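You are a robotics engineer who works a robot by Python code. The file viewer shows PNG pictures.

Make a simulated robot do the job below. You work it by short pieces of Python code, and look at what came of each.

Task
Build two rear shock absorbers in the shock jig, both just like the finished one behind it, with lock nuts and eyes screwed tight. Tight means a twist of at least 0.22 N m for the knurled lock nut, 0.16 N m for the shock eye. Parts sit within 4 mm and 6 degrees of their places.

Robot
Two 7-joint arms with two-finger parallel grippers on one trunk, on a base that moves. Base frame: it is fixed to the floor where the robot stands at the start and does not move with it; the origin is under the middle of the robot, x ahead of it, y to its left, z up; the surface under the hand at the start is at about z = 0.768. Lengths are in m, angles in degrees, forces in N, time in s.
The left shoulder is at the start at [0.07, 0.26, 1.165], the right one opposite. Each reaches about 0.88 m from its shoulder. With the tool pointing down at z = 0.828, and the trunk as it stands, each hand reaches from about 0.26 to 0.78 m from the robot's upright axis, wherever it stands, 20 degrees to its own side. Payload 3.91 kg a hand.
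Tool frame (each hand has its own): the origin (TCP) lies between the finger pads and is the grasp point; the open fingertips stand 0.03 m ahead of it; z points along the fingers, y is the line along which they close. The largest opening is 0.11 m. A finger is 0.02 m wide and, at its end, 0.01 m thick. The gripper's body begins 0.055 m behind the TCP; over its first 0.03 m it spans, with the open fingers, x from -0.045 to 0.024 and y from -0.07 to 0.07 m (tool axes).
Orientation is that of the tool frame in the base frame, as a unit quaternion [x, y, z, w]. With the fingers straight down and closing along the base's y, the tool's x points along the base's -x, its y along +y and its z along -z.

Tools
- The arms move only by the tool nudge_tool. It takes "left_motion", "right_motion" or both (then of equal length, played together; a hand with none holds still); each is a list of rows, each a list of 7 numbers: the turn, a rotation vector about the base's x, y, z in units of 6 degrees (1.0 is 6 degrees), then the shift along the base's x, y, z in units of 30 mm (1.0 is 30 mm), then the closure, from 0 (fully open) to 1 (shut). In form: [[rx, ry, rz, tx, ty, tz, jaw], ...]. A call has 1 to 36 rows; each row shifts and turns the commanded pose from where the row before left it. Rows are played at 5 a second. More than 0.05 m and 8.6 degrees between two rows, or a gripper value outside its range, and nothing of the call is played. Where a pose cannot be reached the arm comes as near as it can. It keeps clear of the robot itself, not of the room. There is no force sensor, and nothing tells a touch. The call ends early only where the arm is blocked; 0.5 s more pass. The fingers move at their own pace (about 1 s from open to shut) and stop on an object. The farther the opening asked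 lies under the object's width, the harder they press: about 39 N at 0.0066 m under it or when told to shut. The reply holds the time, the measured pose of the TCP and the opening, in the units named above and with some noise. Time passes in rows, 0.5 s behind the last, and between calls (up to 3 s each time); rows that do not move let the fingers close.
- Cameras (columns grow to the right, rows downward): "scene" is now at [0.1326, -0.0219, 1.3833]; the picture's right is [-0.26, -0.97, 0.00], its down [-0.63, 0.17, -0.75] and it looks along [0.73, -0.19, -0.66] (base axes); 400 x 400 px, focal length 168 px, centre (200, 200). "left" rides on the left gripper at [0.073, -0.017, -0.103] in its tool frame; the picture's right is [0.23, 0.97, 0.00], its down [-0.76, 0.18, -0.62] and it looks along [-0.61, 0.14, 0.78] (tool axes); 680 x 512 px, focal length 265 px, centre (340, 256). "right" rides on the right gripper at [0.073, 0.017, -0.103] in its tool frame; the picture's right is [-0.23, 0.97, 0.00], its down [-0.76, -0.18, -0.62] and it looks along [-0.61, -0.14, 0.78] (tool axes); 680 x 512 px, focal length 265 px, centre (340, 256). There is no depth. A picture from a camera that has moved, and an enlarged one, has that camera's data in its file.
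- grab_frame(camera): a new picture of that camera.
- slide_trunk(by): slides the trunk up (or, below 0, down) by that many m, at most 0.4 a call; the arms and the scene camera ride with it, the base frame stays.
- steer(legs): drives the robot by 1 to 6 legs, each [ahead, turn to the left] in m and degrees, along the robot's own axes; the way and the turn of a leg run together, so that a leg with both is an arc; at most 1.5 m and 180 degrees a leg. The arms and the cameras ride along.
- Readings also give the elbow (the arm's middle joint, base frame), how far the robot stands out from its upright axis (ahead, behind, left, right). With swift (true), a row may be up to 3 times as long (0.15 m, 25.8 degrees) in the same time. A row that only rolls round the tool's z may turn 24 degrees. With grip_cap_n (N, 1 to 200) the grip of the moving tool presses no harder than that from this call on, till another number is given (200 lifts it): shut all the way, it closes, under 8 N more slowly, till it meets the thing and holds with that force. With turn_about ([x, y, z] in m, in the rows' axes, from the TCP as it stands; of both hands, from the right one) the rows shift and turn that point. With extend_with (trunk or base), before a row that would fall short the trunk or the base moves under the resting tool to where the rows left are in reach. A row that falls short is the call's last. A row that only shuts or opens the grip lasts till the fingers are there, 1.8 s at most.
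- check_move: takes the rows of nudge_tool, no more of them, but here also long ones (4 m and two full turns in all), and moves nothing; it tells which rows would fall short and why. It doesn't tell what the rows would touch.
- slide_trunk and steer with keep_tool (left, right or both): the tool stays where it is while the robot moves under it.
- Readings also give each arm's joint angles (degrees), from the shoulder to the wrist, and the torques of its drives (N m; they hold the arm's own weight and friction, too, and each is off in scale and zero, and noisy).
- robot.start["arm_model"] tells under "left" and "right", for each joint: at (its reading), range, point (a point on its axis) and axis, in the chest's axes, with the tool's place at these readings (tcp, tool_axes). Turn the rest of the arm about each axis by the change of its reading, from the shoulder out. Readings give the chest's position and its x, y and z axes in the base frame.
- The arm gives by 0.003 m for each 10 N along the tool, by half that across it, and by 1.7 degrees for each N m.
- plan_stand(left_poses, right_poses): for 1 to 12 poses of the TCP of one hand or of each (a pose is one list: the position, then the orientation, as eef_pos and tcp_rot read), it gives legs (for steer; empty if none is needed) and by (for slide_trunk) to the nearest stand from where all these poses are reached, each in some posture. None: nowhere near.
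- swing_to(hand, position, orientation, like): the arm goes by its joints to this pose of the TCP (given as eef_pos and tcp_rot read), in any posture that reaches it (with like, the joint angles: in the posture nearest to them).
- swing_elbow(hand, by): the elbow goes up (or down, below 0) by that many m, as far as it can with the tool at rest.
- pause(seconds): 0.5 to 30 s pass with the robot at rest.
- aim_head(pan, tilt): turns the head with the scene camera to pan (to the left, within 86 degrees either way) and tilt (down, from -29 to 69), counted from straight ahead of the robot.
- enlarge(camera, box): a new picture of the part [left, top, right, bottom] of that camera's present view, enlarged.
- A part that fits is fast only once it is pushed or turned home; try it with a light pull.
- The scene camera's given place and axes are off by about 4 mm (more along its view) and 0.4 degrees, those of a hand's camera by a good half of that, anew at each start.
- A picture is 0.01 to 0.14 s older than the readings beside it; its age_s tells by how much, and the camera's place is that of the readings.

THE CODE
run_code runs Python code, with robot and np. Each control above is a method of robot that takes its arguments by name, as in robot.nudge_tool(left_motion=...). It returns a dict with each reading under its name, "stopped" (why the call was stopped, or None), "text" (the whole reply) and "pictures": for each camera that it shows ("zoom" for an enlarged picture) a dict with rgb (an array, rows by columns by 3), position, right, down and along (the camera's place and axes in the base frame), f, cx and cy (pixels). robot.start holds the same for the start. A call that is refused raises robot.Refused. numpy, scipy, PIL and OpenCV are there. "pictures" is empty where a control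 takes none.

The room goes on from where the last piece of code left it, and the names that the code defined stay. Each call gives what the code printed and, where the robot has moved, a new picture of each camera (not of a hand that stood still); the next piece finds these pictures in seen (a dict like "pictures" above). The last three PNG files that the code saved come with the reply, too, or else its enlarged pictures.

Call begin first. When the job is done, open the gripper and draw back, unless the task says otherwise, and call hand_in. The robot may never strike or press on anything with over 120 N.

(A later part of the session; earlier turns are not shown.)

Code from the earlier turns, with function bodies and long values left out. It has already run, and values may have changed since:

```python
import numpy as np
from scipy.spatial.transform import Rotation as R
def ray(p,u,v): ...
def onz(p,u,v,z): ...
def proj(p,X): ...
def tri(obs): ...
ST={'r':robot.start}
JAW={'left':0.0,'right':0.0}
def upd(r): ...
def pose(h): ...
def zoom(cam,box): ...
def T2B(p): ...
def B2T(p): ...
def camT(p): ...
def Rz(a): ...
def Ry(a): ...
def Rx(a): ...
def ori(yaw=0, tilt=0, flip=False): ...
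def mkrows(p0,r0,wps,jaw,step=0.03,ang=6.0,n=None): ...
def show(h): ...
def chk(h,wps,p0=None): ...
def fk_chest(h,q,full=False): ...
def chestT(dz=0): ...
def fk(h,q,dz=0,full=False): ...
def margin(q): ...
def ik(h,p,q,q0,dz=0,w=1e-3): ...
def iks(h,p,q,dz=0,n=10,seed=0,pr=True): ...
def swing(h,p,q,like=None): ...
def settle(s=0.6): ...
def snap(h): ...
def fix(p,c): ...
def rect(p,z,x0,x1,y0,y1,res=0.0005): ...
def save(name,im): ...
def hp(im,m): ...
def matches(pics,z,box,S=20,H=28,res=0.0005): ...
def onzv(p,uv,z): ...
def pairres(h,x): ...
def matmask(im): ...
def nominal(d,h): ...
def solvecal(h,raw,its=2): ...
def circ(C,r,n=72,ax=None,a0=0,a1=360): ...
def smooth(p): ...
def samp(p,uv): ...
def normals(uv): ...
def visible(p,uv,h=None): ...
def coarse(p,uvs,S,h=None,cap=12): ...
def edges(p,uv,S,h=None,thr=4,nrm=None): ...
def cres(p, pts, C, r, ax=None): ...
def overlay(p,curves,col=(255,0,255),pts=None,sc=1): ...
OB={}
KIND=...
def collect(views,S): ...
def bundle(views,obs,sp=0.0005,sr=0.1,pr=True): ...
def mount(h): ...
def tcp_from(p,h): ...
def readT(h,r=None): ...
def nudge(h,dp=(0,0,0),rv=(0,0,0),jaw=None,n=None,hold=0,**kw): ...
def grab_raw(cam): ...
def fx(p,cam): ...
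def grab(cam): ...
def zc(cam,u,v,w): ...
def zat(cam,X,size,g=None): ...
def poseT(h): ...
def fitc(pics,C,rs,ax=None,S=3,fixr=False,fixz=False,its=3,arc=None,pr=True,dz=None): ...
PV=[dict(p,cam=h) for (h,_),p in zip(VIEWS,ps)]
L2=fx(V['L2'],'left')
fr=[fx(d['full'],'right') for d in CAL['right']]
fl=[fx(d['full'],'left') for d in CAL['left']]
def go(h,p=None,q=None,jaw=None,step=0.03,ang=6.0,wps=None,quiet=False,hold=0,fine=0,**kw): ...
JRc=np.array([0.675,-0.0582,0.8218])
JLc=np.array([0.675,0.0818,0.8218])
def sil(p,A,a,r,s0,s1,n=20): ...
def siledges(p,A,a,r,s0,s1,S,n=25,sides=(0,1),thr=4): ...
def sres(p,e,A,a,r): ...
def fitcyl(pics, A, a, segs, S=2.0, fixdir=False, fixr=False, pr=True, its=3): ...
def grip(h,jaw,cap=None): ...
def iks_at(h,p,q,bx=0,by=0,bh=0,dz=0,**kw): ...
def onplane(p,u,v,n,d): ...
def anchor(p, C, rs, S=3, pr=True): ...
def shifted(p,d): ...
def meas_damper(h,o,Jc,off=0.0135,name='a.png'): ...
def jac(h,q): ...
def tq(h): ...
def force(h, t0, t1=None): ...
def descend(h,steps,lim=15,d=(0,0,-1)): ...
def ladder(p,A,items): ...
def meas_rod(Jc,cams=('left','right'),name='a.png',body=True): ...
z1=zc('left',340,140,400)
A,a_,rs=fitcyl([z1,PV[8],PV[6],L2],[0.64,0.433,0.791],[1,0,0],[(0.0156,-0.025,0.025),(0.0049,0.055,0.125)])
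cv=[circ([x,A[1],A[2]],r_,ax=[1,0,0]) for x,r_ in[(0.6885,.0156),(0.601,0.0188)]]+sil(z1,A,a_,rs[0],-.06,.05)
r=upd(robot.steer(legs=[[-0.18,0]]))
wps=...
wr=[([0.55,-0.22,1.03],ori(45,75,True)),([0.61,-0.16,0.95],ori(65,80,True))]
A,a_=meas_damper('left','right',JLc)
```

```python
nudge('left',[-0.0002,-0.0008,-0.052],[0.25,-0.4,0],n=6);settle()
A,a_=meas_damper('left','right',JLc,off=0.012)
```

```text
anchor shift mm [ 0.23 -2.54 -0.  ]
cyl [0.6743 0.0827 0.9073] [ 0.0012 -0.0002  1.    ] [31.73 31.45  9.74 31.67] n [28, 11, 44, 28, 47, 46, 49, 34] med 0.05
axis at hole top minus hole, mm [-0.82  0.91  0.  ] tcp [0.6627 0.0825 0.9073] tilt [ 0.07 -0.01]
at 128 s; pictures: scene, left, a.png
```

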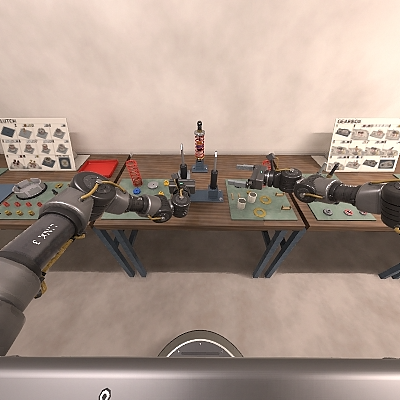

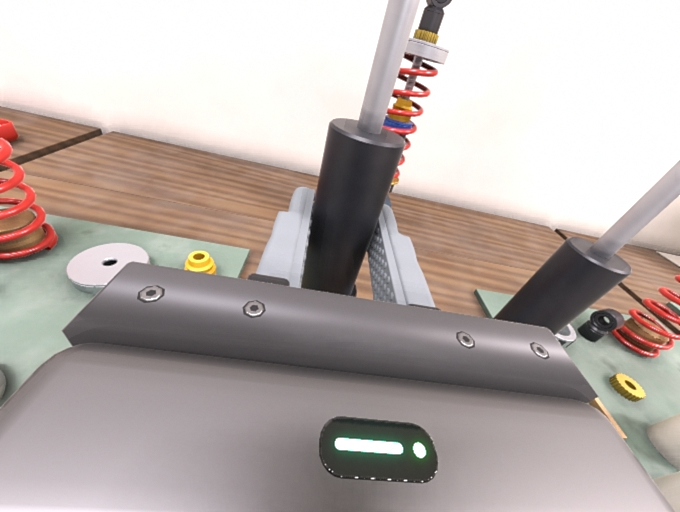

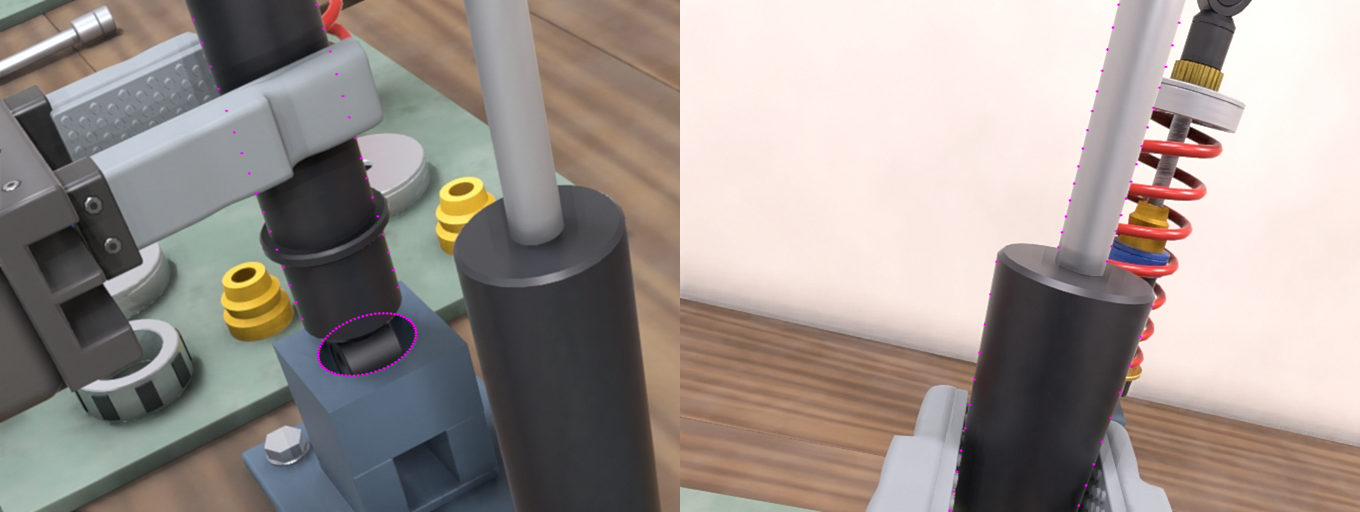

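```python
nudge('left',[0.0007,-0.0006,-0.005],n=2)
descend('left',[0.004,0.004,0.004,0.004,0.004,0.004,0.005],lim=14)
z2,d=anchor(zat('right',[0.675,0.082,0.82],0.14),JLc,[0.01605],S=3)
save('b.png',ladder(z2,JLc,[(0.8218,.016),(0.8335,.0188)]))
```

```text
cmd 4.0 moved [ 0.3  0.5 -3.5] z 0.8973 F [0. 0. 0.] w 0.0316
 cmd 8.0 moved [ 0.1  0.4 -8.4] z 0.8924 F [ 0.3 -0.3 -1.9] w 0.0316
 cmd 12.0 moved [  1.6   1.  -11.9] z 0.8889 F [-1.1  0.4  0.3] w 0.0316
 cmd 16.0 moved [  0.4   1.5 -15.2] z 0.8856 F [ 0.3 -0.3 -1. ] w 0.0315
 cmd 20.0 moved [  1.2   0.3 -19.6] z 0.8812 F [-0.3 -0.2 -1.2] w 0.0316
 cmd 24.0 moved [  1.4   0.4 -24.6] z 0.8762 F [-0.5  0.  -0.2] w 0.0315
 cmd 29.0 moved [  1.2   1.  -26.1] z 0.8747 F [ 1.5 -0.2 -4.6] w 0.0316
  anchor shift mm [ 0.25 -2.46  0.  ]
at 134 s; pictures: scene, left, b.png
```

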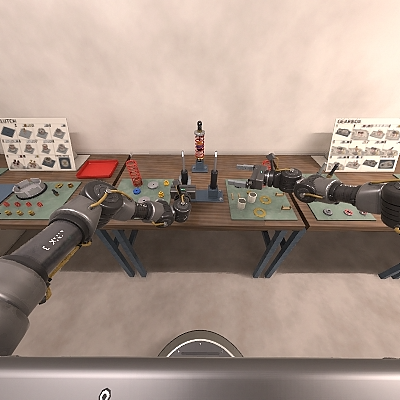

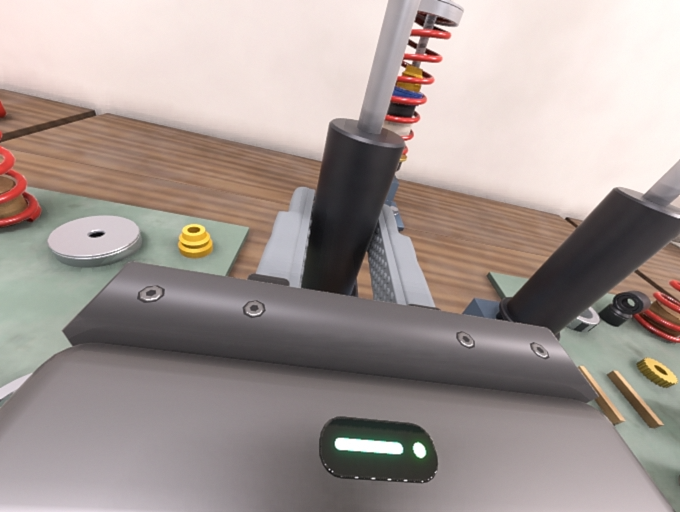

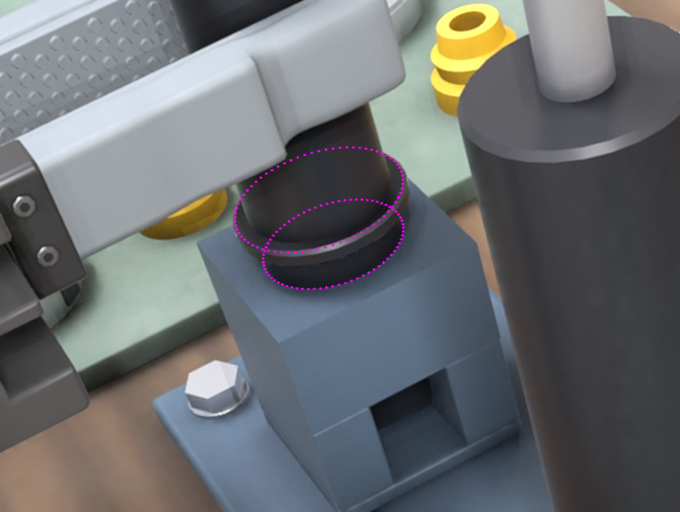

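```python
nudge('left',[0,0,0.002],n=1)
grip('left',0.45)
go('left',[0.59,0.083,0.90],None,step=0.015,quiet=True)
go('left',[0.57,0.14,0.97],ori(-20,80,True));settle()
AL,aL=meas_rod(JLc)
def boxpts(x,y,z,d=0.004):
    g=[np.linspace(a,b,max(2,int((b-a)/d)+1)) for a,b in(x,y,z)];P=np.stack(np.meshgrid(*g,indexing='ij'),-1)
    m=np.ones(P.shape[:3],bool);m[1:-1,1:-1,1:-1]=False;return P[m]
def handpts(h,w):
    s=1 if h=='right' else -1;o={}
    f=np.vstack([boxpts((-.01,.01),(w/2,w/2+.01),(.003,.03),.003),boxpts((-.012,.012),(w/2,w/2+.02),(-.055,.005))])
    o['fing']=np.vstack([f,f*[1,-1,1]])
    o['body']=np.vstack([boxpts((-.045,.024),(-.07,.07),(-.085,-.055),.005),boxpts((-.045,.04),(-.075,.075),(-.135,-.085),.007),boxpts((-.045,.045),(-.045,.045),(-.16,-.135),.01),boxpts((-.055,.055),(-.1,.1),(-.245,-.16),.015)])
    o['cam']=np.array([.086,.02*s,-.118])+boxpts((-.022,.022),(-.018,.018),(-.025,.025),.005)
    return o
WORLD={}
for n in OB: WORLD[n]=[(OB[n][0],OB[n][1],{'w':.0276,'sl':.0195,'ring':.0235,'nut':.0125,'seat':.029,'bl':.0185,'bump':.0135}[KIND[n]],OB[n][2]+0.001)]
WORLD['eyeR']=[(0.760,-0.272,.014,0.812)];WORLD['eyeL']=[(0.548,0.249,.014,0.812)]
WORLD['sprR']=[(0.765,-0.336,.027,0.92)];WORLD['sprL']=[(0.765,0.358,.027,0.92)]
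for n,J in(('R',JRc),('L',JLc)):
    WORLD['jig'+n]=[(J[0],J[1],.034,.822)];WORLD['dam'+n]=[(J[0],J[1],.016,.921),(J[0],J[1],.005,1.023)]
WORLD['ref']=[(0.9266,0.011,.03,1.06)]
WORLD['cradles']=[(x,y+dy,.006,.792) for x in(.583,.678) for y in(-.408,.432) for dy in(-.02,.02)]
WORLD['sticks']=[(x,y,.003,.776) for x in np.arange(.645,.692,.005) for y in(-.163,-.199)]+[(x,y,.003,.776) for x in np.arange(.542,.589,.005) for y in(.261,.297)]
def clear(h,p,q,w,skip=(),top=3,pr=True):
    res=[]
    for part,P in handpts(h,w).items():
        X=q.apply(P)+p
        res.append(((X[X[:,0]>0.48,2].min() if (X[:,0]>0.48).any() else 9)-0.768,part,'mat'))
        for n,cs in WORLD.items():
            if n in skip and part=='fing': continue
            d=9
            for x,y,r_,z in cs:
                a=np.hypot(X[:,0]-x,X[:,1]-y)-r_;b=X[:,2]-z
                d=min(d,np.where((a>0)&(b>0),np.hypot(a,b),np.maximum(a,b)).min())
            res.append((d,part,n))
    res.sort();out=[(round(d*1000,1),a,b) for d,a,b in res if not(a=='fing' and b=='mat')][:top]
    if pr: print('   tip %.1f'%([d for d,a,b in res if a=='fing' and b=='mat'][0]*1000),[(float(d),a,b) for d,a,b in out])
    return out[0][0]
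def tcp_for(G,q,ahead): return np.array(G)-q.apply([0,0,ahead])
for h,n in(('right','ringR'),('left','ringL')):
    for yaw in(-20,0,20,40,60,80):
        yaw=yaw if h=='right' else -yaw;q=ori(yaw,45,True);print(h,yaw,end='')
        clear(h,tcp_for([*OB[n][:2],0.7845],q,0.019),q,0.06,skip=[n])
```

```text
width 0.0599
  err mm [-1.2 -0.2 -0.3] deg [-0.68 -0.2   0.26]
left p [0.5688 0.1398 0.9697] z [ 0.928 -0.335 -0.166] y [-0.338 -0.941  0.01 ] w 0.0599 q [90.3, 34.1, -126.1, 108.0, 31.9, -51.1, -93.8] t 138.8
cyl [0.6757 0.0796 0.92  ] [ 0.0013 -0.0038  1.    ] [31.59  9.85] n [50, 23, 8, 50, 49, 18, 45] med 0.06
right -20   tip 1.7 [(-3.5, 'body', 'damR'), (-1.9, 'body', 'sl2'), (9.0, 'body', 'jigR')]
right 0   tip 1.7 [(3.0, 'fing', 'eyeR'), (7.4, 'body', 'sl2'), (29.0, 'body', 'sticks')]
right 20   tip 1.7 [(-0.5, 'fing', 'eyeR'), (13.3, 'body', 'sl2'), (24.2, 'body', 'sprR')]
right 40   tip 1.7 [(-9.0, 'fing', 'eyeR'), (3.6, 'body', 'sprR'), (8.8, 'body', 'sl2')]
right 60   tip 1.7 [(-24.1, 'body', 'sprR'), (-2.1, 'body', 'sl2'), (-0.6, 'fing', 'eyeR')]
right 80   tip 1.7 [(-26.3, 'body', 'sprR'), (0.5, 'body', 'eyeR'), (8.2, 'fing', 'eyeR')]
left 20   tip 1.7 [(-1.1, 'fing', 'eyeL'), (12.0, 'body', 'eyeL'), (12.3, 'fing', 'seat1')]
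left 0   tip 1.7 [(0.5, 'body', 'eyeL'), (4.5, 'fing', 'eyeL'), (11.3, 'fing', 'sticks')]
left -20   tip 1.7 [(-4.7, 'body', 'eyeL'), (6.9, 'fing', 'seat1'), (14.3, 'fing', 'eyeL')]
left -40   tip 1.7 [(-6.4, 'body', 'eyeL'), (7.5, 'fing', 'seat1'), (13.3, 'fing', 'bump1')]
left -60   tip 1.7 [(-2.5, 'body', 'eyeL'), (2.2, 'fing', 'bump1'), (7.4, 'fing', 'eyeL')]
left -80   tip 1.7 [(-0.6, 'fing', 'eyeL'), (3.6, 'fing', 'bump1'), (7.5, 'body', 'eyeL')]
at 139 s; pictures: scene, left, a.png
```

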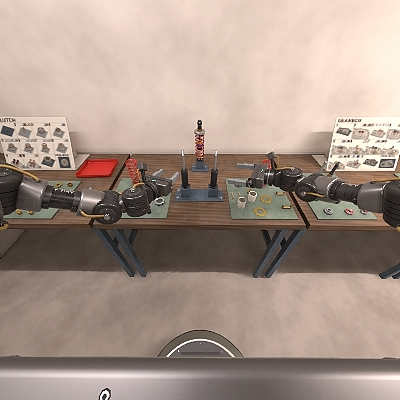

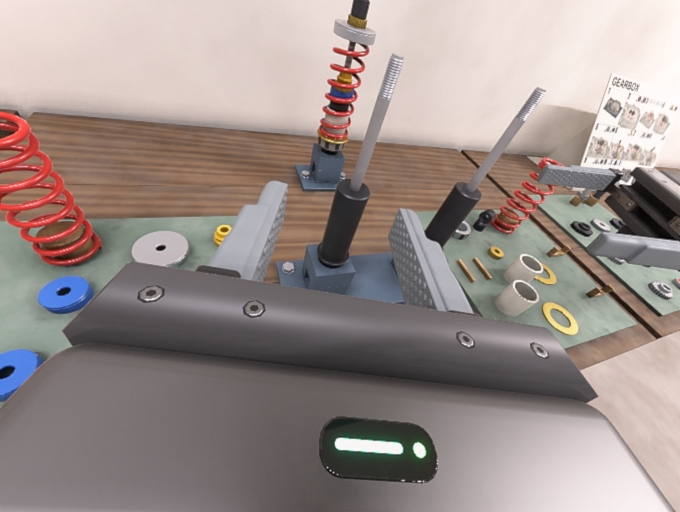

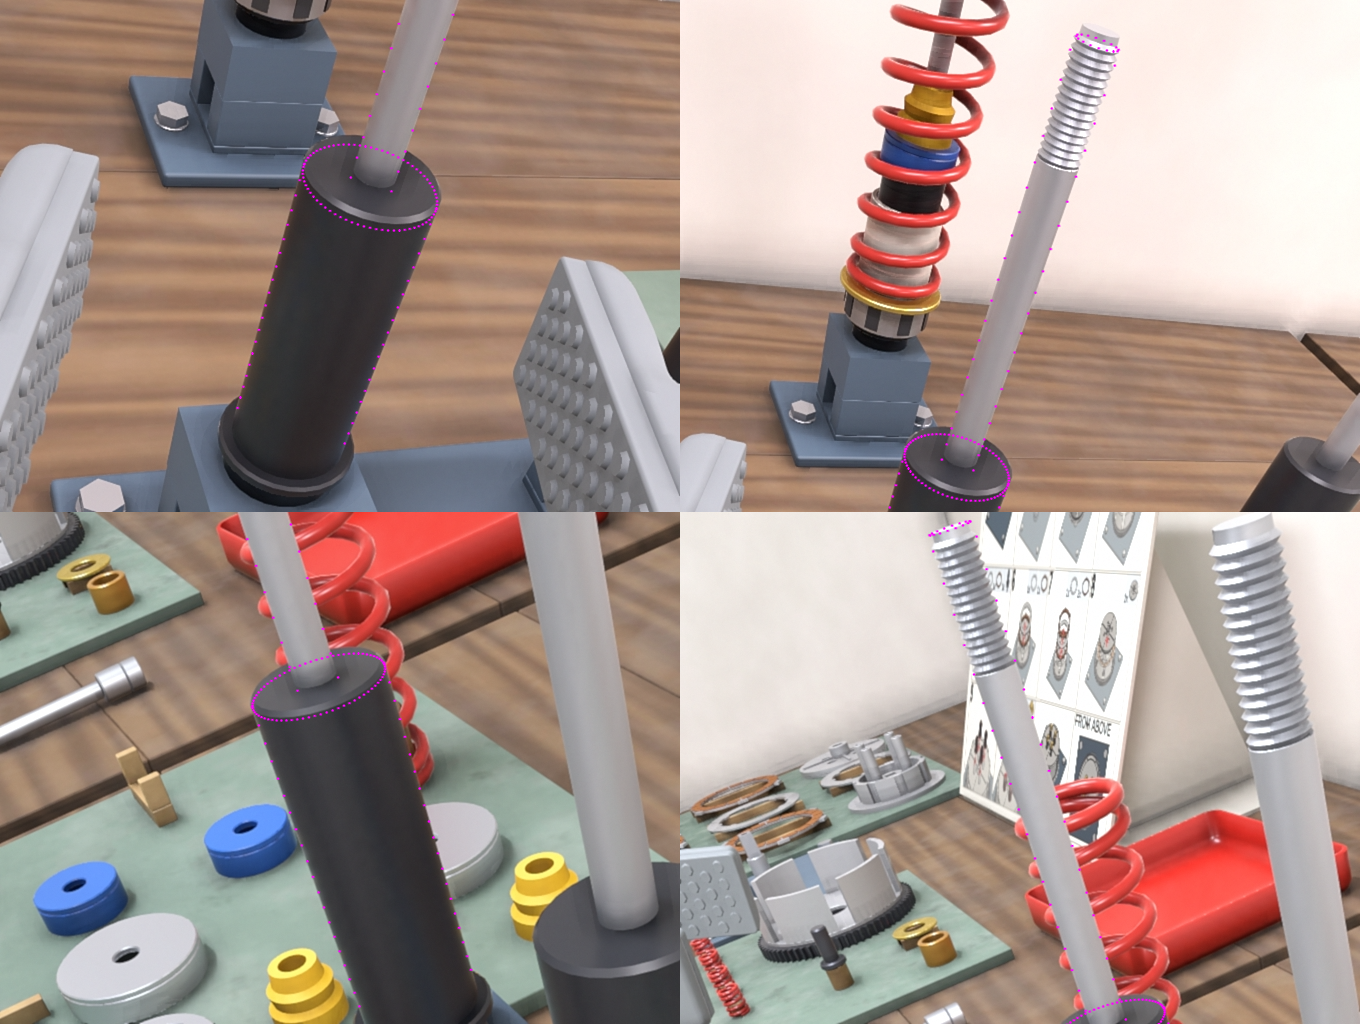

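```python
P,q=poseT('left');g=grab('right');z=zat('right',P+q.apply([0.02,0,-0.06]),0.33,g)
def boxedges(x,y,z,n=25):
    o=[]
    for a in x:
        for b in y: o.append(np.c_[np.full(n,a),np.full(n,b),np.linspace(*z,n)])
        for c in z: o.append(np.c_[np.full(n,a),np.linspace(*y,n),np.full(n,c)])
    for b in y:
        for c in z: o.append(np.c_[np.linspace(*x,n),np.full(n,b),np.full(n,c)])
    return np.vstack(o)
w=0.06
E=[boxedges((-.01,.01),(w/2,w/2+.01),(.003,.03),10),boxedges((-.012,.012),(w/2,w/2+.02),(-.055,.005)),boxedges((-.045,.024),(-.07,.07),(-.085,-.055)),boxedges((-.045,.04),(-.075,.075),(-.135,-.085)),np.array([.086,-.02,-.118])+boxedges((-.022,.022),(-.018,.018),(-.025,.025),12)]
save('a.png',np.hstack([z['rgb'],overlay(z,[q.apply(e)+P for e in E])]))
print('eyeL top',tri([(PV[6],306,84),(PV[7],128,301),(PV[8],385,490)]))
print('eyeL base',tri([(PV[7],147,286),(PV[8],383,462)]))
print('eyeR top',tri([(PV[0],385,487),(PV[1],171,340),(PV[2],233,108),(PV[3],429,350)]))
print('sprR top',tri([(fr[4],567,147),(PV[3],613,268),(fr[2],370,25)]))
print('sprL top',tri([(fl[4],64,139),(fl[2],290,15),(L2,366,277)]))
```

```text
eyeL top (array([0.5492, 0.2479, 0.8017]), [array([1.2, 0.3]), array([-1.3,  1.7]), array([-0.3, -1.2])])
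eyeL base (array([0.5507, 0.2477, 0.7689]), [array([-0.3,  0.7]), array([-0.5, -0.4])])
eyeR top (array([ 0.7608, -0.2688,  0.8024]), [array([0.2, 0.8]), array([ 2.6, -1.8]), array([0.8, 0.7]), array([-0.6, -2.8])])
sprR top (array([ 0.7615, -0.3351,  0.9098]), [array([-0.5, -1.3]), array([0.1, 5. ]), array([-0.5, -2.4])])
sprL top (array([0.7585, 0.3563, 0.9078]), [array([-0.3,  2.3]), array([0.7, 1.5]), array([-0.2,  1.6])])
at 139 s; pictures: a.png
```

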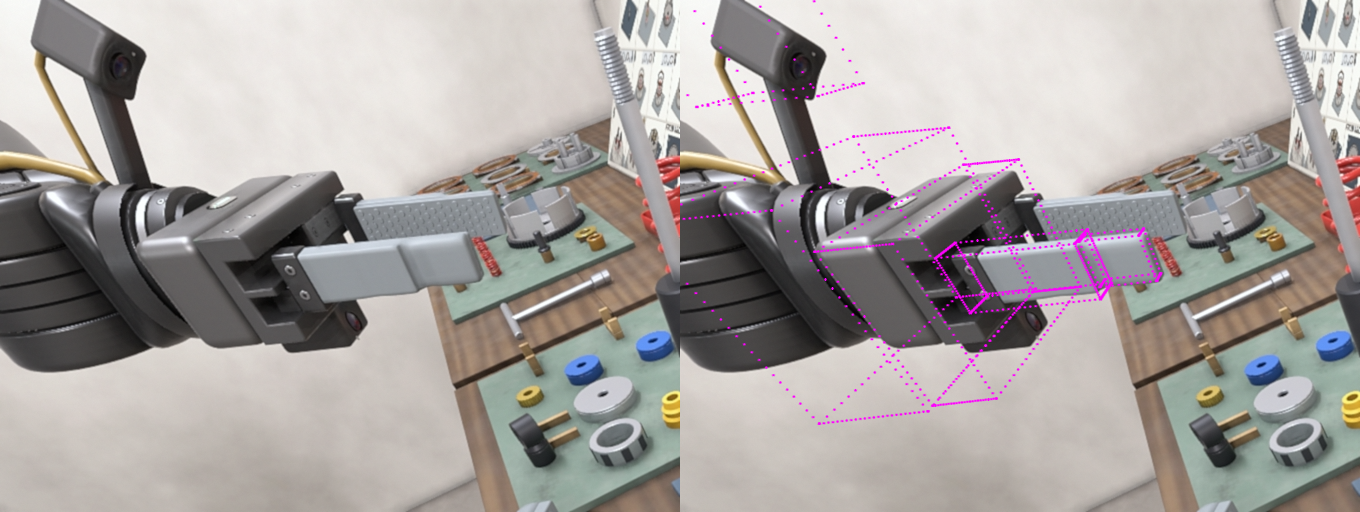

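```python
def handpts(h,w):
    s=1 if h=='right' else -1;o={}
    f=np.vstack([boxpts((-.01,.01),(w/2,w/2+.01),(.003,.03),.003),boxpts((-.012,.012),(w/2,w/2+.018),(-.055,.005))])
    o['fing']=np.vstack([f,f*[1,-1,1]])
    b=boxpts((-.045,.024),(-.07,.07),(-.125,-.055),.005);lo=-.045+np.clip((np.abs(b[:,1])-.03)/.04,0,1)*.021;b[:,0]=np.maximum(b[:,0],lo)
    o['body']=np.vstack([b,boxpts((-.045,.045),(-.045,.045),(-.16,-.125),.01),boxpts((-.055,.055),(-.1,.1),(-.245,-.16),.015)])
    t,M=mount(h);o['cam']=t+boxpts((-.014,.014),(-.014,.014),(-.045,.002),.004)@M.T
    return o
WORLD['eyeR']=[(0.761,-0.269,.0135,0.815)];WORLD['eyeL']=[(0.550,0.248,.0135,0.815)]
WORLD['sprR']=[(0.762,-0.335,.027,0.915)];WORLD['sprL']=[(0.760,0.357,.027,0.915)]
for tilt in(40,45):
  print('tilt',tilt)
  for h,n,J in(('right','ringR',JRc),('left','ringL',JLc)):
    for yaw in(0,10,30,60,75):
        yaw=yaw if h=='right' else -yaw;q=ori(yaw,tilt,True);print(h,yaw,end='')
        clear(h,tcp_for([*OB[n][:2],0.7845],q,0.019),q,0.058,skip=[n])
    for z in(0.88,0.85):
        q=ori(30 if h=='right' else -30,tilt,True);print('place',z,end='');clear(h,tcp_for([*J[:2],z],q,0.019),q,0.046,skip=['damR','damL'])
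```

```text
tilt 40
right 0   tip 1.6 [(3.3, 'fing', 'eyeR'), (17.8, 'body', 'sl2'), (32.6, 'fing', 'nutR')]
right 10   tip 1.6 [(2.4, 'fing', 'eyeR'), (19.3, 'body', 'sl2'), (32.6, 'body', 'sprR')]
right 30   tip 1.6 [(-3.3, 'fing', 'eyeR'), (17.9, 'body', 'sprR'), (20.3, 'body', 'sl2')]
right 60   tip 1.6 [(-26.2, 'body', 'sprR'), (-0.3, 'fing', 'eyeR'), (8.8, 'body', 'eyeR')]
right 75   tip 1.6 [(-26.5, 'body', 'sprR'), (4.2, 'body', 'eyeR'), (4.9, 'fing', 'eyeR')]
place 0.88   tip 97.1 [(3.4, 'cam', 'damR'), (24.2, 'body', 'damR'), (43.1, 'fing', 'jigR')]
place 0.85   tip 67.1 [(3.4, 'cam', 'damR'), (13.1, 'fing', 'jigR'), (13.2, 'body', 'damR')]
left 0   tip 1.6 [(2.0, 'body', 'eyeL'), (6.1, 'fing', 'eyeL'), (13.7, 'fing', 'sticks')]
left -10   tip 1.6 [(-1.1, 'body', 'eyeL'), (10.8, 'fing', 'eyeL'), (12.5, 'fing', 'seat1')]
left -30   tip 1.6 [(-2.7, 'body', 'eyeL'), (8.8, 'fing', 'seat1'), (19.7, 'fing', 'bump1')]
left -60   tip 1.6 [(-0.4, 'body', 'eyeL'), (3.0, 'fing', 'bump1'), (9.4, 'fing', 'eyeL')]
left -75   tip 1.6 [(1.5, 'fing', 'eyeL'), (3.8, 'fing', 'bump1'), (6.0, 'body', 'eyeL')]
place 0.88   tip 97.1 [(3.4, 'cam', 'damL'), (24.2, 'body', 'damL'), (43.1, 'fing', 'jigL')]
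place 0.85   tip 67.1 [(3.4, 'cam', 'damL'), (13.1, 'fing', 'jigL'), (13.2, 'body', 'damL')]
tilt 45
right 0   tip 1.7 [(3.8, 'fing', 'eyeR'), (11.0, 'body', 'sl2'), (29.0, 'body', 'sticks')]
right 10   tip 1.7 [(2.5, 'fing', 'eyeR'), (11.7, 'body', 'sl2'), (28.5, 'body', 'nutR')]
right 30   tip 1.7 [(-3.3, 'fing', 'eyeR'), (12.5, 'body', 'sl2'), (17.9, 'body', 'sprR')]
right 60   tip 1.7 [(-26.7, 'body', 'sprR'), (-3.6, 'fing', 'eyeR'), (6.3, 'body', 'eyeR')]
right 75   tip 1.7 [(-26.5, 'body', 'sprR'), (1.3, 'body', 'eyeR'), (1.3, 'fing', 'eyeR')]
place 0.88   tip 97.2 [(14.3, 'cam', 'damR'), (30.4, 'body', 'damR'), (43.2, 'fing', 'jigR')]
place 0.85   tip 67.2 [(13.2, 'fing', 'jigR'), (14.3, 'cam', 'damR'), (19.4, 'body', 'damR')]
left 0   tip 1.7 [(0.6, 'body', 'eyeL'), (2.0, 'fing', 'eyeL'), (12.3, 'fing', 'sticks')]
left -10   tip 1.7 [(-2.5, 'body', 'eyeL'), (5.7, 'fing', 'eyeL'), (11.6, 'fing', 'seat1')]
left -30   tip 1.7 [(-6.2, 'body', 'eyeL'), (7.3, 'fing', 'seat1'), (19.4, 'fing', 'eyeL')]
left -60   tip 1.7 [(-2.5, 'body', 'eyeL'), (2.9, 'fing', 'bump1'), (4.5, 'fing', 'eyeL')]
left -75   tip 1.7 [(-1.0, 'fing', 'eyeL'), (3.6, 'body', 'eyeL'), (3.8, 'fing', 'bump1')]
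place 0.88   tip 97.2 [(14.3, 'cam', 'damL'), (30.4, 'body', 'damL'), (43.2, 'fing', 'jigL')]
place 0.85   tip 67.2 [(13.2, 'fing', 'jigL'), (14.3, 'cam', 'damL'), (19.4, 'body', 'damL')]
at 139 s; pictures: none, as the robot has not moved
```

```python
go('right',[0.45,-0.25,1.03],ori(35,60,True),quiet=True)
go('left',[0.45,0.26,1.03],ori(-35,60,True),quiet=True)
r=upd(robot.steer(legs=[[0.16,0]]));print(r['robot x, y, heading'],chestT()[0])
h='right'
for name,p,q in [
 ('ring pick',[0.7556,-0.206,0.8],ori(90,0,True)),
 ('ring put',[0.56,-0.06,0.8],ori(45,0,True)),
 ('ring repick',[0.55,-0.07,0.8],ori(45,45,True)),
 ('over rod',[0.665,-0.068,1.07],ori(45,45,True)),
 ('low',[0.665,-0.068,0.855],ori(45,45,True)),
 ('over L rod',[0.665,0.075,1.07],ori(25,45,True)),
 ('low L',[0.665,0.075,0.86],ori(25,45,True)),
 ]:
    print(name);iks(h,p,q,n=5)
```

```text
[0.0633, -0.0167, -16.0] [0.0642 0.0002 1.1654]
ring pick
    [ 87.  -9. 133.  28.  62.  36. -29.] margin 14.0 elbow [ 0.51 -0.22  1.12]
    [  54.   -3.    7.   45.  -38. -101.  126.] margin 14.0 elbow [ 0.46 -0.24  0.97]
ring put
    [  93.    5. -118.   93.  -62.    2.  -47.] margin 22.0 elbow [ 0.52 -0.26  1.17]
ring repick
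    [ 37.  31. -55. 118. -53. -49. -98.] margin 26.0 elbow [ 0.35 -0.43  0.91]
    [  8. -23. -10. 117.  68. -95.  76.] margin 0.0 elbow [ 0.21 -0.11  0.83]
over rod
    [106.  31. -94. 108. -52. -11. -56.] margin 32.0 elbow [ 0.46 -0.43  1.26]
low
    [ 68.  31. -80. 101. -43. -30. -87.] margin 41.0 elbow [ 0.45 -0.43  1.04]
    [ 56.  28. -61. 100. -55. -35. -95.] margin 29.0 elbow [ 0.43 -0.41  0.99]
over L rod
    [ 115.    1. -104.   95.  -59.  -19.  -19.] margin 24.0 elbow [ 0.48 -0.23  1.32]
    [  60.  -12.  -52.   96.   57. -110.  162.] margin 5.0 elbow [ 0.46 -0.16  1.  ]
    [  48.  -22.  -25.   99.   -8. -106. -164.] margin 1.0 elbow [ 0.41 -0.1   0.95]
low L
    [ 72.   5. -85.  88. -56. -52. -54.] margin 28.0 elbow [ 0.5  -0.26  1.05]
    [ 48.   1. -51.  89. -53. -71. -93.] margin 24.0 elbow [ 0.43 -0.24  0.93]
    [ 27. -19. -37.  90.  42. -75. 152.] margin 4.0 elbow [ 0.32 -0.12  0.86]
at 146 s; pictures: scene, right, left
```

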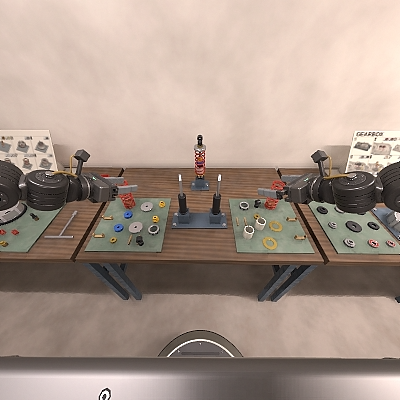

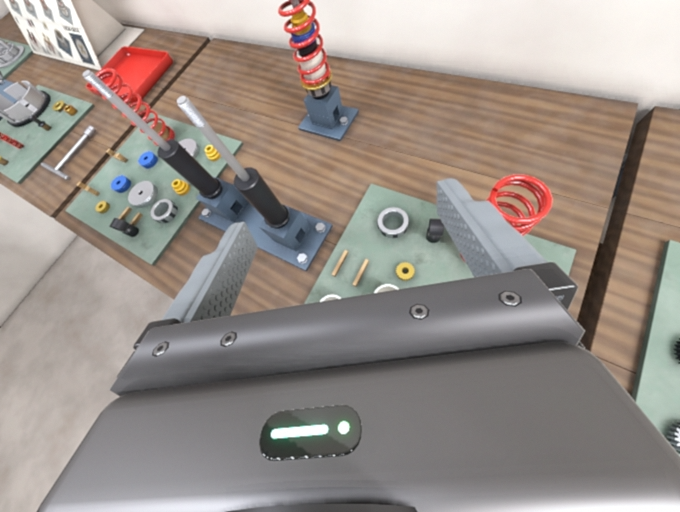

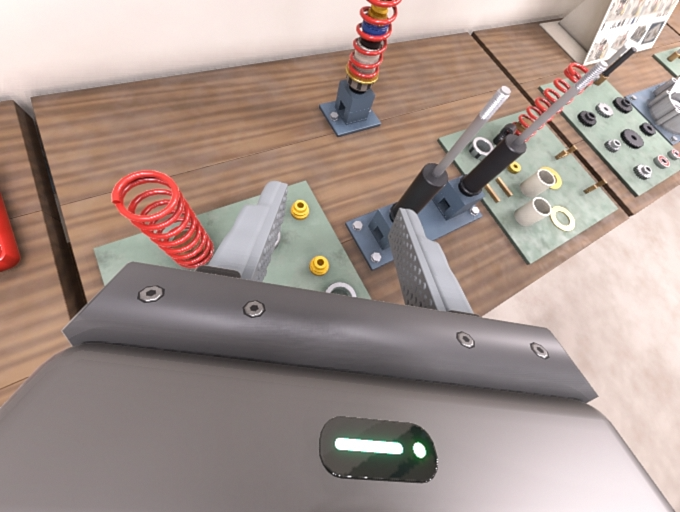

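```python
from scipy.spatial.transform import Slerp
def pathclear(h,wps,w,skip=(),p0=None,r0=None,held=None):
    if p0 is None: p0,r0=poseT(h)
    HP=handpts(h,w);t=np.radians(np.arange(0,360,15));HP['wrist']=np.vstack([np.c_[.11*np.cos(t),.11*np.sin(t),np.full(24,z)] for z in(-.16,-.2,-.245)])
    if held is not None: HP['held']=held
    best={}
    for p1,r1 in wps:
        p1=p0 if p1 is None else np.array(p1,float);r1=r0 if r1 is None else r1
        n=max(2,int(np.linalg.norm(p1-p0)/0.015),int((r1*r0.inv()).magnitude()/0.1));S=Slerp([0,1],R.concatenate([r0,r1]))
        for s in np.linspace(0,1,n+1)[1:]:
            p=p0+(p1-p0)*s;q=S(s)
            for part,P in HP.items():
                X=q.apply(P)+p;lo=X.min(0)-0.06;hi=X.max(0)+0.06
                if part in('body','cam') and (X[:,0]>0.48).any(): best[(part,'mat')]=min(best.get((part,'mat'),9),X[X[:,0]>0.48,2].min()-0.768)
                for nme,cs in WORLD.items():
                    if nme in skip and part in('fing','held'): continue
                    for x,y,r_,z in cs:
                        if z<lo[2] or not(lo[0]-r_<x<hi[0]+r_ and lo[1]-r_<y<hi[1]+r_) or (part=='wrist' and z<0.9): continue
                        a=np.hypot(X[:,0]-x,X[:,1]-y)-r_;b=X[:,2]-z
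                        d=np.where((a>0)&(b>0),np.hypot(a,b),np.maximum(a,b)).min();best[(part,nme)]=min(best.get((part,nme),9),d)
        p0,r0=p1,r1
    o=sorted((float(round(d*1000,1)),*k) for k,d in best.items())[:3];print('  clear',o);return o[0][0] if o else 99
def safe(h,wps,jaw=None,skip=(),need=4,held=None,**kw):
    j=JAW[h] if jaw is None else jaw
    w=ST['r'][h+'_grip_width'] if jaw is None else 0.11*(1-j)
    c=pathclear(h,wps,w,skip,held=held)
    p0,r0=poseT(h);rr=robot.check_move(**{h+'_motion':mkrows(p0,r0,wps,j,n=1)})
    if c<need or 'every row' not in rr['text']:
        raise RuntimeError('not moved: clearance %s; %s'%(c,rr['text']))
    return go(h,wps=wps,jaw=jaw,**kw)
C=OB['ringR'];q=ori(90,0,True)
safe('right',[([0.70,-0.24,1.02],ori(80,15,True)),([0.75,-0.21,0.97],q),([C[0],C[1],0.85],q)],jaw=0.4);settle()
z=zat('right',C,0.12);X,rs=fitc([z],C,[0.0164,0.0228],fixz=True);save('a.png',overlay(z,[circ(X,r_) for r_ in rs]))
```

```text
clear [(38.3, 'fing', 'ringR'), (46.5, 'fing', 'eyeR'), (48.2, 'fing', 'sticks')]
  err mm [-1.1  1.2 -0.8] deg [ 0.19 -0.1  -0.16]
right p [ 0.7545 -0.2048  0.8492] z [ 0.002  0.003 -1.   ] y [ 1.    -0.003  0.002] w 0.0664 q [93.7, 2.8, -133.2, 38.1, -62.8, 35.2, -136.8] t 150.5
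fit [ 0.7571 -0.2064  0.7819] [33.41 45.12] n 142 med 0.16
at 151 s; pictures: scene, right, a.png
```

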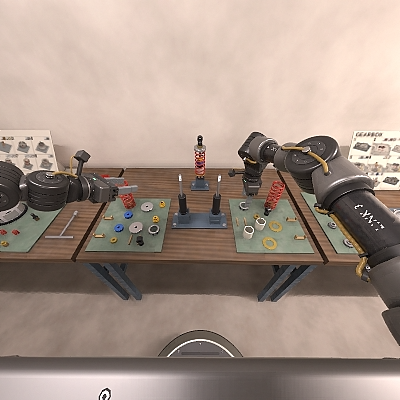

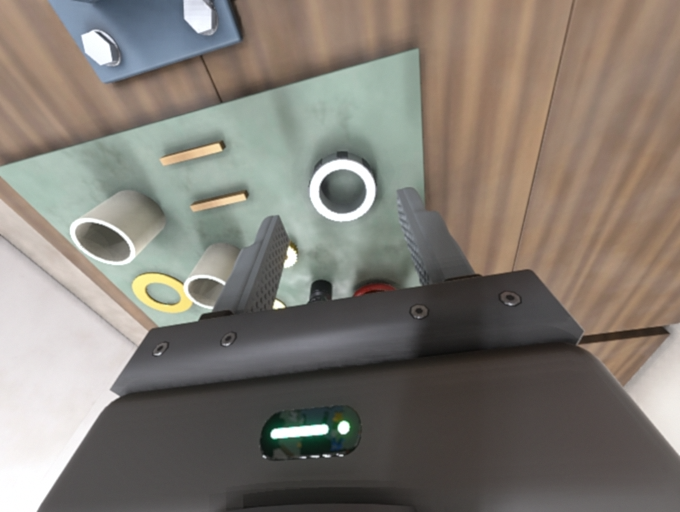

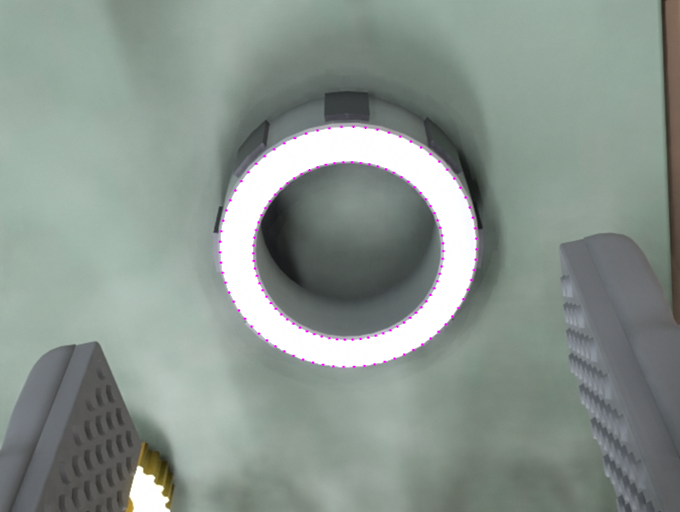

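```python
def camtcp(h): return tcp_from(grab_raw(h),h)
def discpts(C_tool,ax_tool,r,hh):
    return np.vstack([circ(np.array(C_tool)+np.array(ax_tool)*z,r,n=24,ax=ax_tool) for z in np.linspace(-hh/2,hh/2,max(2,int(hh/0.01)+1))])
P,q=camtcp('right');nudge('right',[X[0]-P[0],X[1]-P[1],0.801-poseT('right')[0][2]],n=5);show('right')
r=grip('right',1.0,cap=20)
assert 0.04<r['right_grip_width']<0.05
nudge('right',[0,0,0.07],n=5);del WORLD['ringR']
safe('right',[([0.70,-0.23,0.88],ori(80,0,True)),([0.56,-0.2,0.88],ori(90,0,True)),([0.55,-0.07,0.87],ori(90,0,True)),([0.55,-0.07,0.812],ori(90,0,True))],held=discpts([0,0,.026],[0,0,1],.024,.014))
```

```text
right p [ 0.7572 -0.2072  0.8015] z [ 0.002  0.003 -1.   ] y [ 1.    -0.002  0.002] w 0.0664 q [87.5, -0.4, -139.3, 29.7, -57.4, 39.5, -136.2] t 152.7
  width 0.0454
  clear [(14.1, 'wrist', 'damR'), (20.1, 'body', 'damR'), (32.2, 'held', 'eyeR')]
  err mm [-1.6  1.8 -0.2] deg [ 0.12 -0.13  0.24]
right p [ 0.5484 -0.0682  0.8118] z [ 0.002  0.002 -1.   ] y [1.    0.004 0.002] w 0.045 q [94.7, 7.7, -115.2, 97.6, -64.8, 1.2, -90.6] t 159.2
at 159 s; pictures: scene, right
```

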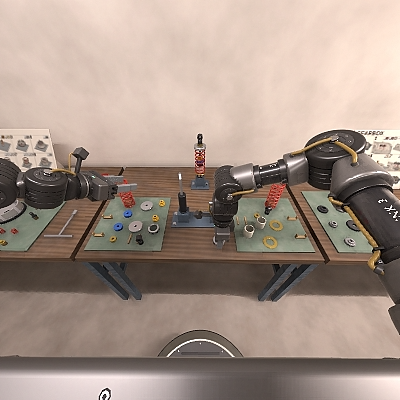

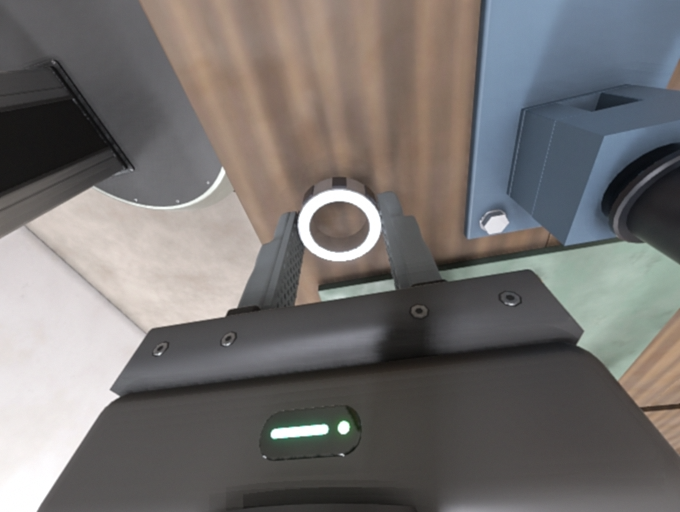

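```python
descend('right',[0.006,0.005,0.005],lim=8)
grip('right',0.4)
nudge('right',[0,0,0.05],n=4);settle()
C=np.array([0.549,-0.069,0.777]);z=zat('right',C,0.12);X,rs=fitc([z],C,[0.0167,0.02256],fixr=True);save('a.png',overlay(z,[circ(X,r_) for r_ in rs]))
RINGR=X.copy()
```

```text
cmd 6.0 moved [ 1.7  0.  -4.4] z 0.8074 F [0. 0. 0.] w 0.045
 cmd 11.0 moved [  0.2  -1.1 -10.2] z 0.8015 F [ 1.3  2.3 -1. ] w 0.045
 cmd 16.0 moved [ -0.1  -0.9 -14.1] z 0.7976 F [ 1.4  0.  -0.1] w 0.045
  width 0.0662
fit [ 0.5496 -0.0694  0.7745] [33.4  45.12] n 144 med 0.18
at 164 s; pictures: scene, right, a.png
```

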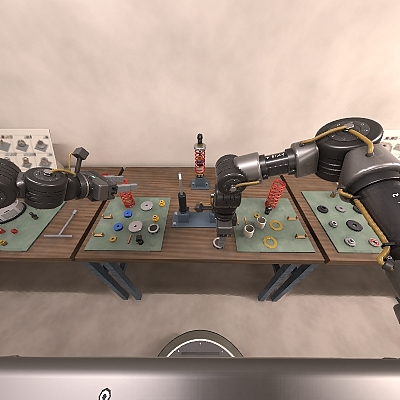

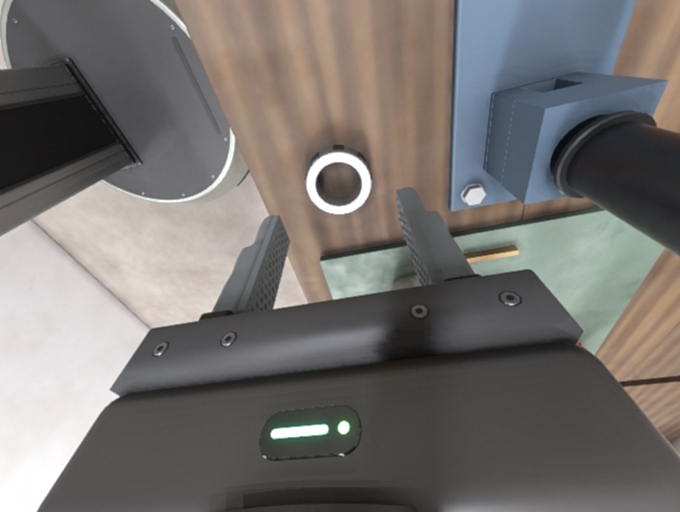

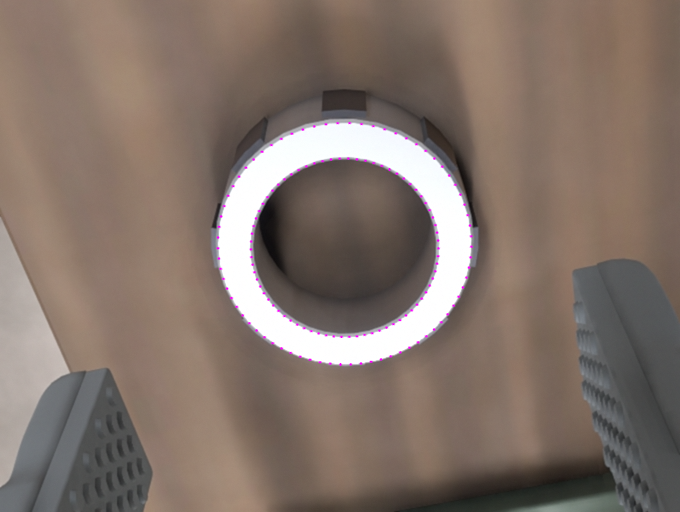

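```python
WORLD['ringR']=[(RINGR[0],RINGR[1],.0235,0.776)]
qR=ori(45,45,True);G=np.array([RINGR[0],RINGR[1],0.778])
safe('right',[([0.53,-0.08,0.88],ori(65,20,True)),(tcp_for(G+[0,0,0.05],qR,0.019),qR)],jaw=0.4,skip=['ringR']);settle()
z=zat('right',RINGR,0.12);X,rs=fitc([z],RINGR,[0.0167,0.02256],fixr=True);save('a.png',overlay(z,[circ(X,r_) for r_ in rs]))
pathclear('right',[(tcp_for(G,qR,0.019),qR)],0.066,skip=['ringR'])
```

```text
clear [(19.9, 'wrist', 'damR'), (25.0, 'body', 'damR'), (51.2, 'fing', 'jigR')]
  err mm [ 0.3  1.5 -1.1] deg [-0.06  0.03 -0.29]
right p [ 0.5405 -0.0773  0.8403] z [ 0.502  0.497 -0.708] y [ 0.704 -0.711  0.   ] w 0.0662 q [75.6, 36.3, -102.8, 125.3, -32.3, -45.9, -73.7] t 167.3
fit [ 0.5493 -0.0682  0.7747] [33.4  45.12] n 128 med 0.26
  clear [(30.5, 'body', 'mat'), (31.2, 'body', 'sl1'), (48.6, 'fing', 'sl1')]
at 168 s; pictures: scene, right, a.png
```

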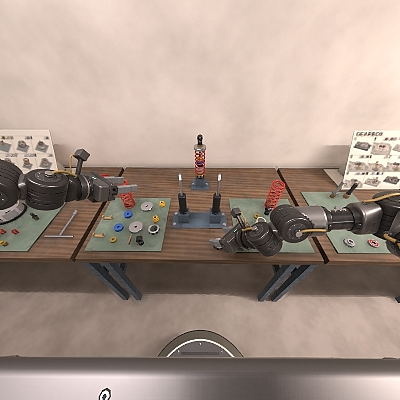

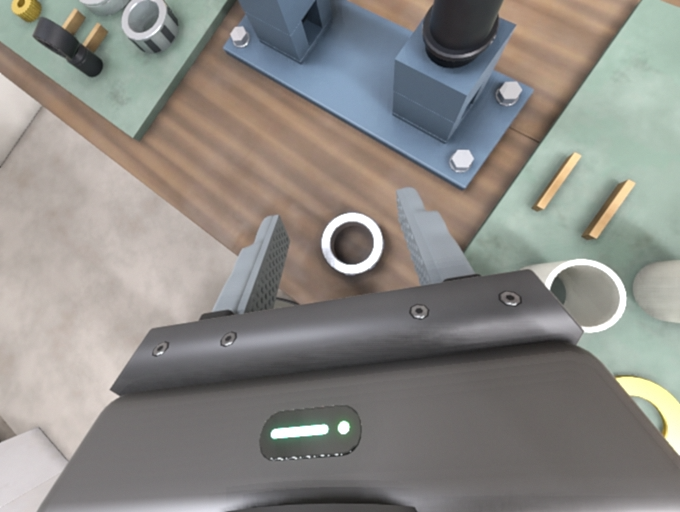

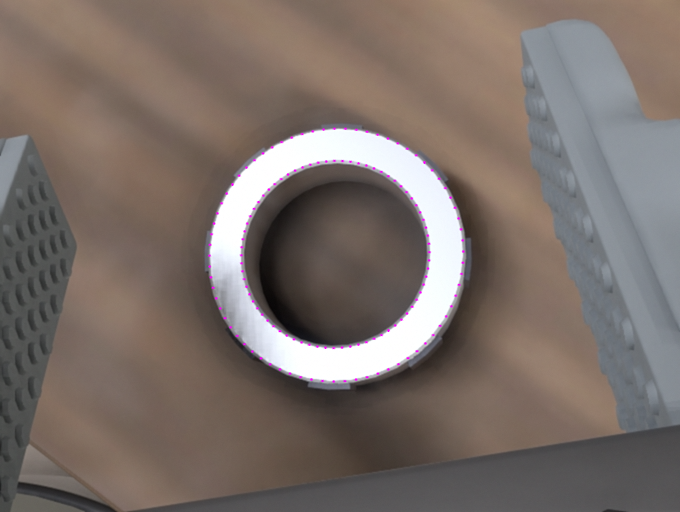

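```python
def rel_to(h,target,n=None,step=0.012):
    P,q=camtcp(h);d=np.array(target)-P
    return nudge(h,d,n=n or max(2,int(np.ceil(np.linalg.norm(d)/step))))
rel_to('right',tcp_for(X+[0,0,0.0037],qR,0.019));show('right')
r=grip('right',1.0,cap=25)
assert 0.04<r['right_grip_width']<0.05
nudge('right',[0,0,0.03],n=3);del WORLD['ringR']
def inhand(h,guess_tool,rs,size=0.09,ax_tool=None,S=2.5,name='a.png',fixr=True):
    P,q=camtcp(h);C=P+q.apply(guess_tool);z=zat(h,C,size);ax=None if ax_tool is None else q.apply(ax_tool)
    X,rs=fitc([z],C,rs,fixr=fixr,S=S,ax=ax);t=q.inv().apply(X-P);print('  in hand mm',(t*1000).round(2))
    if name: save(name,overlay(z,[circ(X,r_,ax=ax) for r_ in rs]))
    return t
settle();tR=inhand('right',np.array([0,0,0.019])+qR.inv().apply([0,0,-0.0037]),[0.0167,0.02256])
up_t=qR.inv().apply([0,0,1.]);held=discpts(tR-up_t*0.007,up_t,.0235,.014)
tip=np.array([0.6764,-0.0605,1.0225])
safe('right',[([0.55,-0.10,1.07],qR),(tip+[0,0,0.03]-qR.apply(tR),qR)],held=held)
safe('left',[([0.56,0.20,1.0],ori(-60,85,True))]);settle()
```

```text
right p [ 0.539  -0.0782  0.7937] z [ 0.5    0.496 -0.71 ] y [ 0.705 -0.709  0.   ] w 0.0662 q [68.1, 36.9, -103.8, 120.4, -21.5, -45.7, -86.8] t 169.2
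  width 0.0448
fit [ 0.5498 -0.0701  0.8062] [33.4  45.12] n 145 med 0.65
  in hand mm [-2.87  0.35 23.22]
  clear [(15.5, 'held', 'damR'), (24.8, 'fing', 'damR'), (59.7, 'body', 'sl1')]
  err mm [ 0.1  1.4 -1.5] deg [ 0.18 -0.16 -0.11]
right p [ 0.6661 -0.069   1.0694] z [ 0.503  0.501 -0.704] y [ 0.706 -0.708 -0.   ] w 0.0448 q [107.8, 31.0, -96.8, 107.8, -49.9, -10.2, -56.4] t 175.5
  clear [(191.2, 'body', 'mat'), (299.3, 'cam', 'mat')]
  err mm [ 1.6  0.9 -0.7] deg [ 0.06 -0.05  0.14]
left p [0.5616 0.2009 0.9993] z [ 0.5   -0.861 -0.088] y [-0.865 -0.502 -0.001] w 0.0599 q [86.0, 66.0, -118.9, 124.2, 20.1, 4.3, -109.7] t 177.1
at 178 s; pictures: scene, right, left, a.png
```

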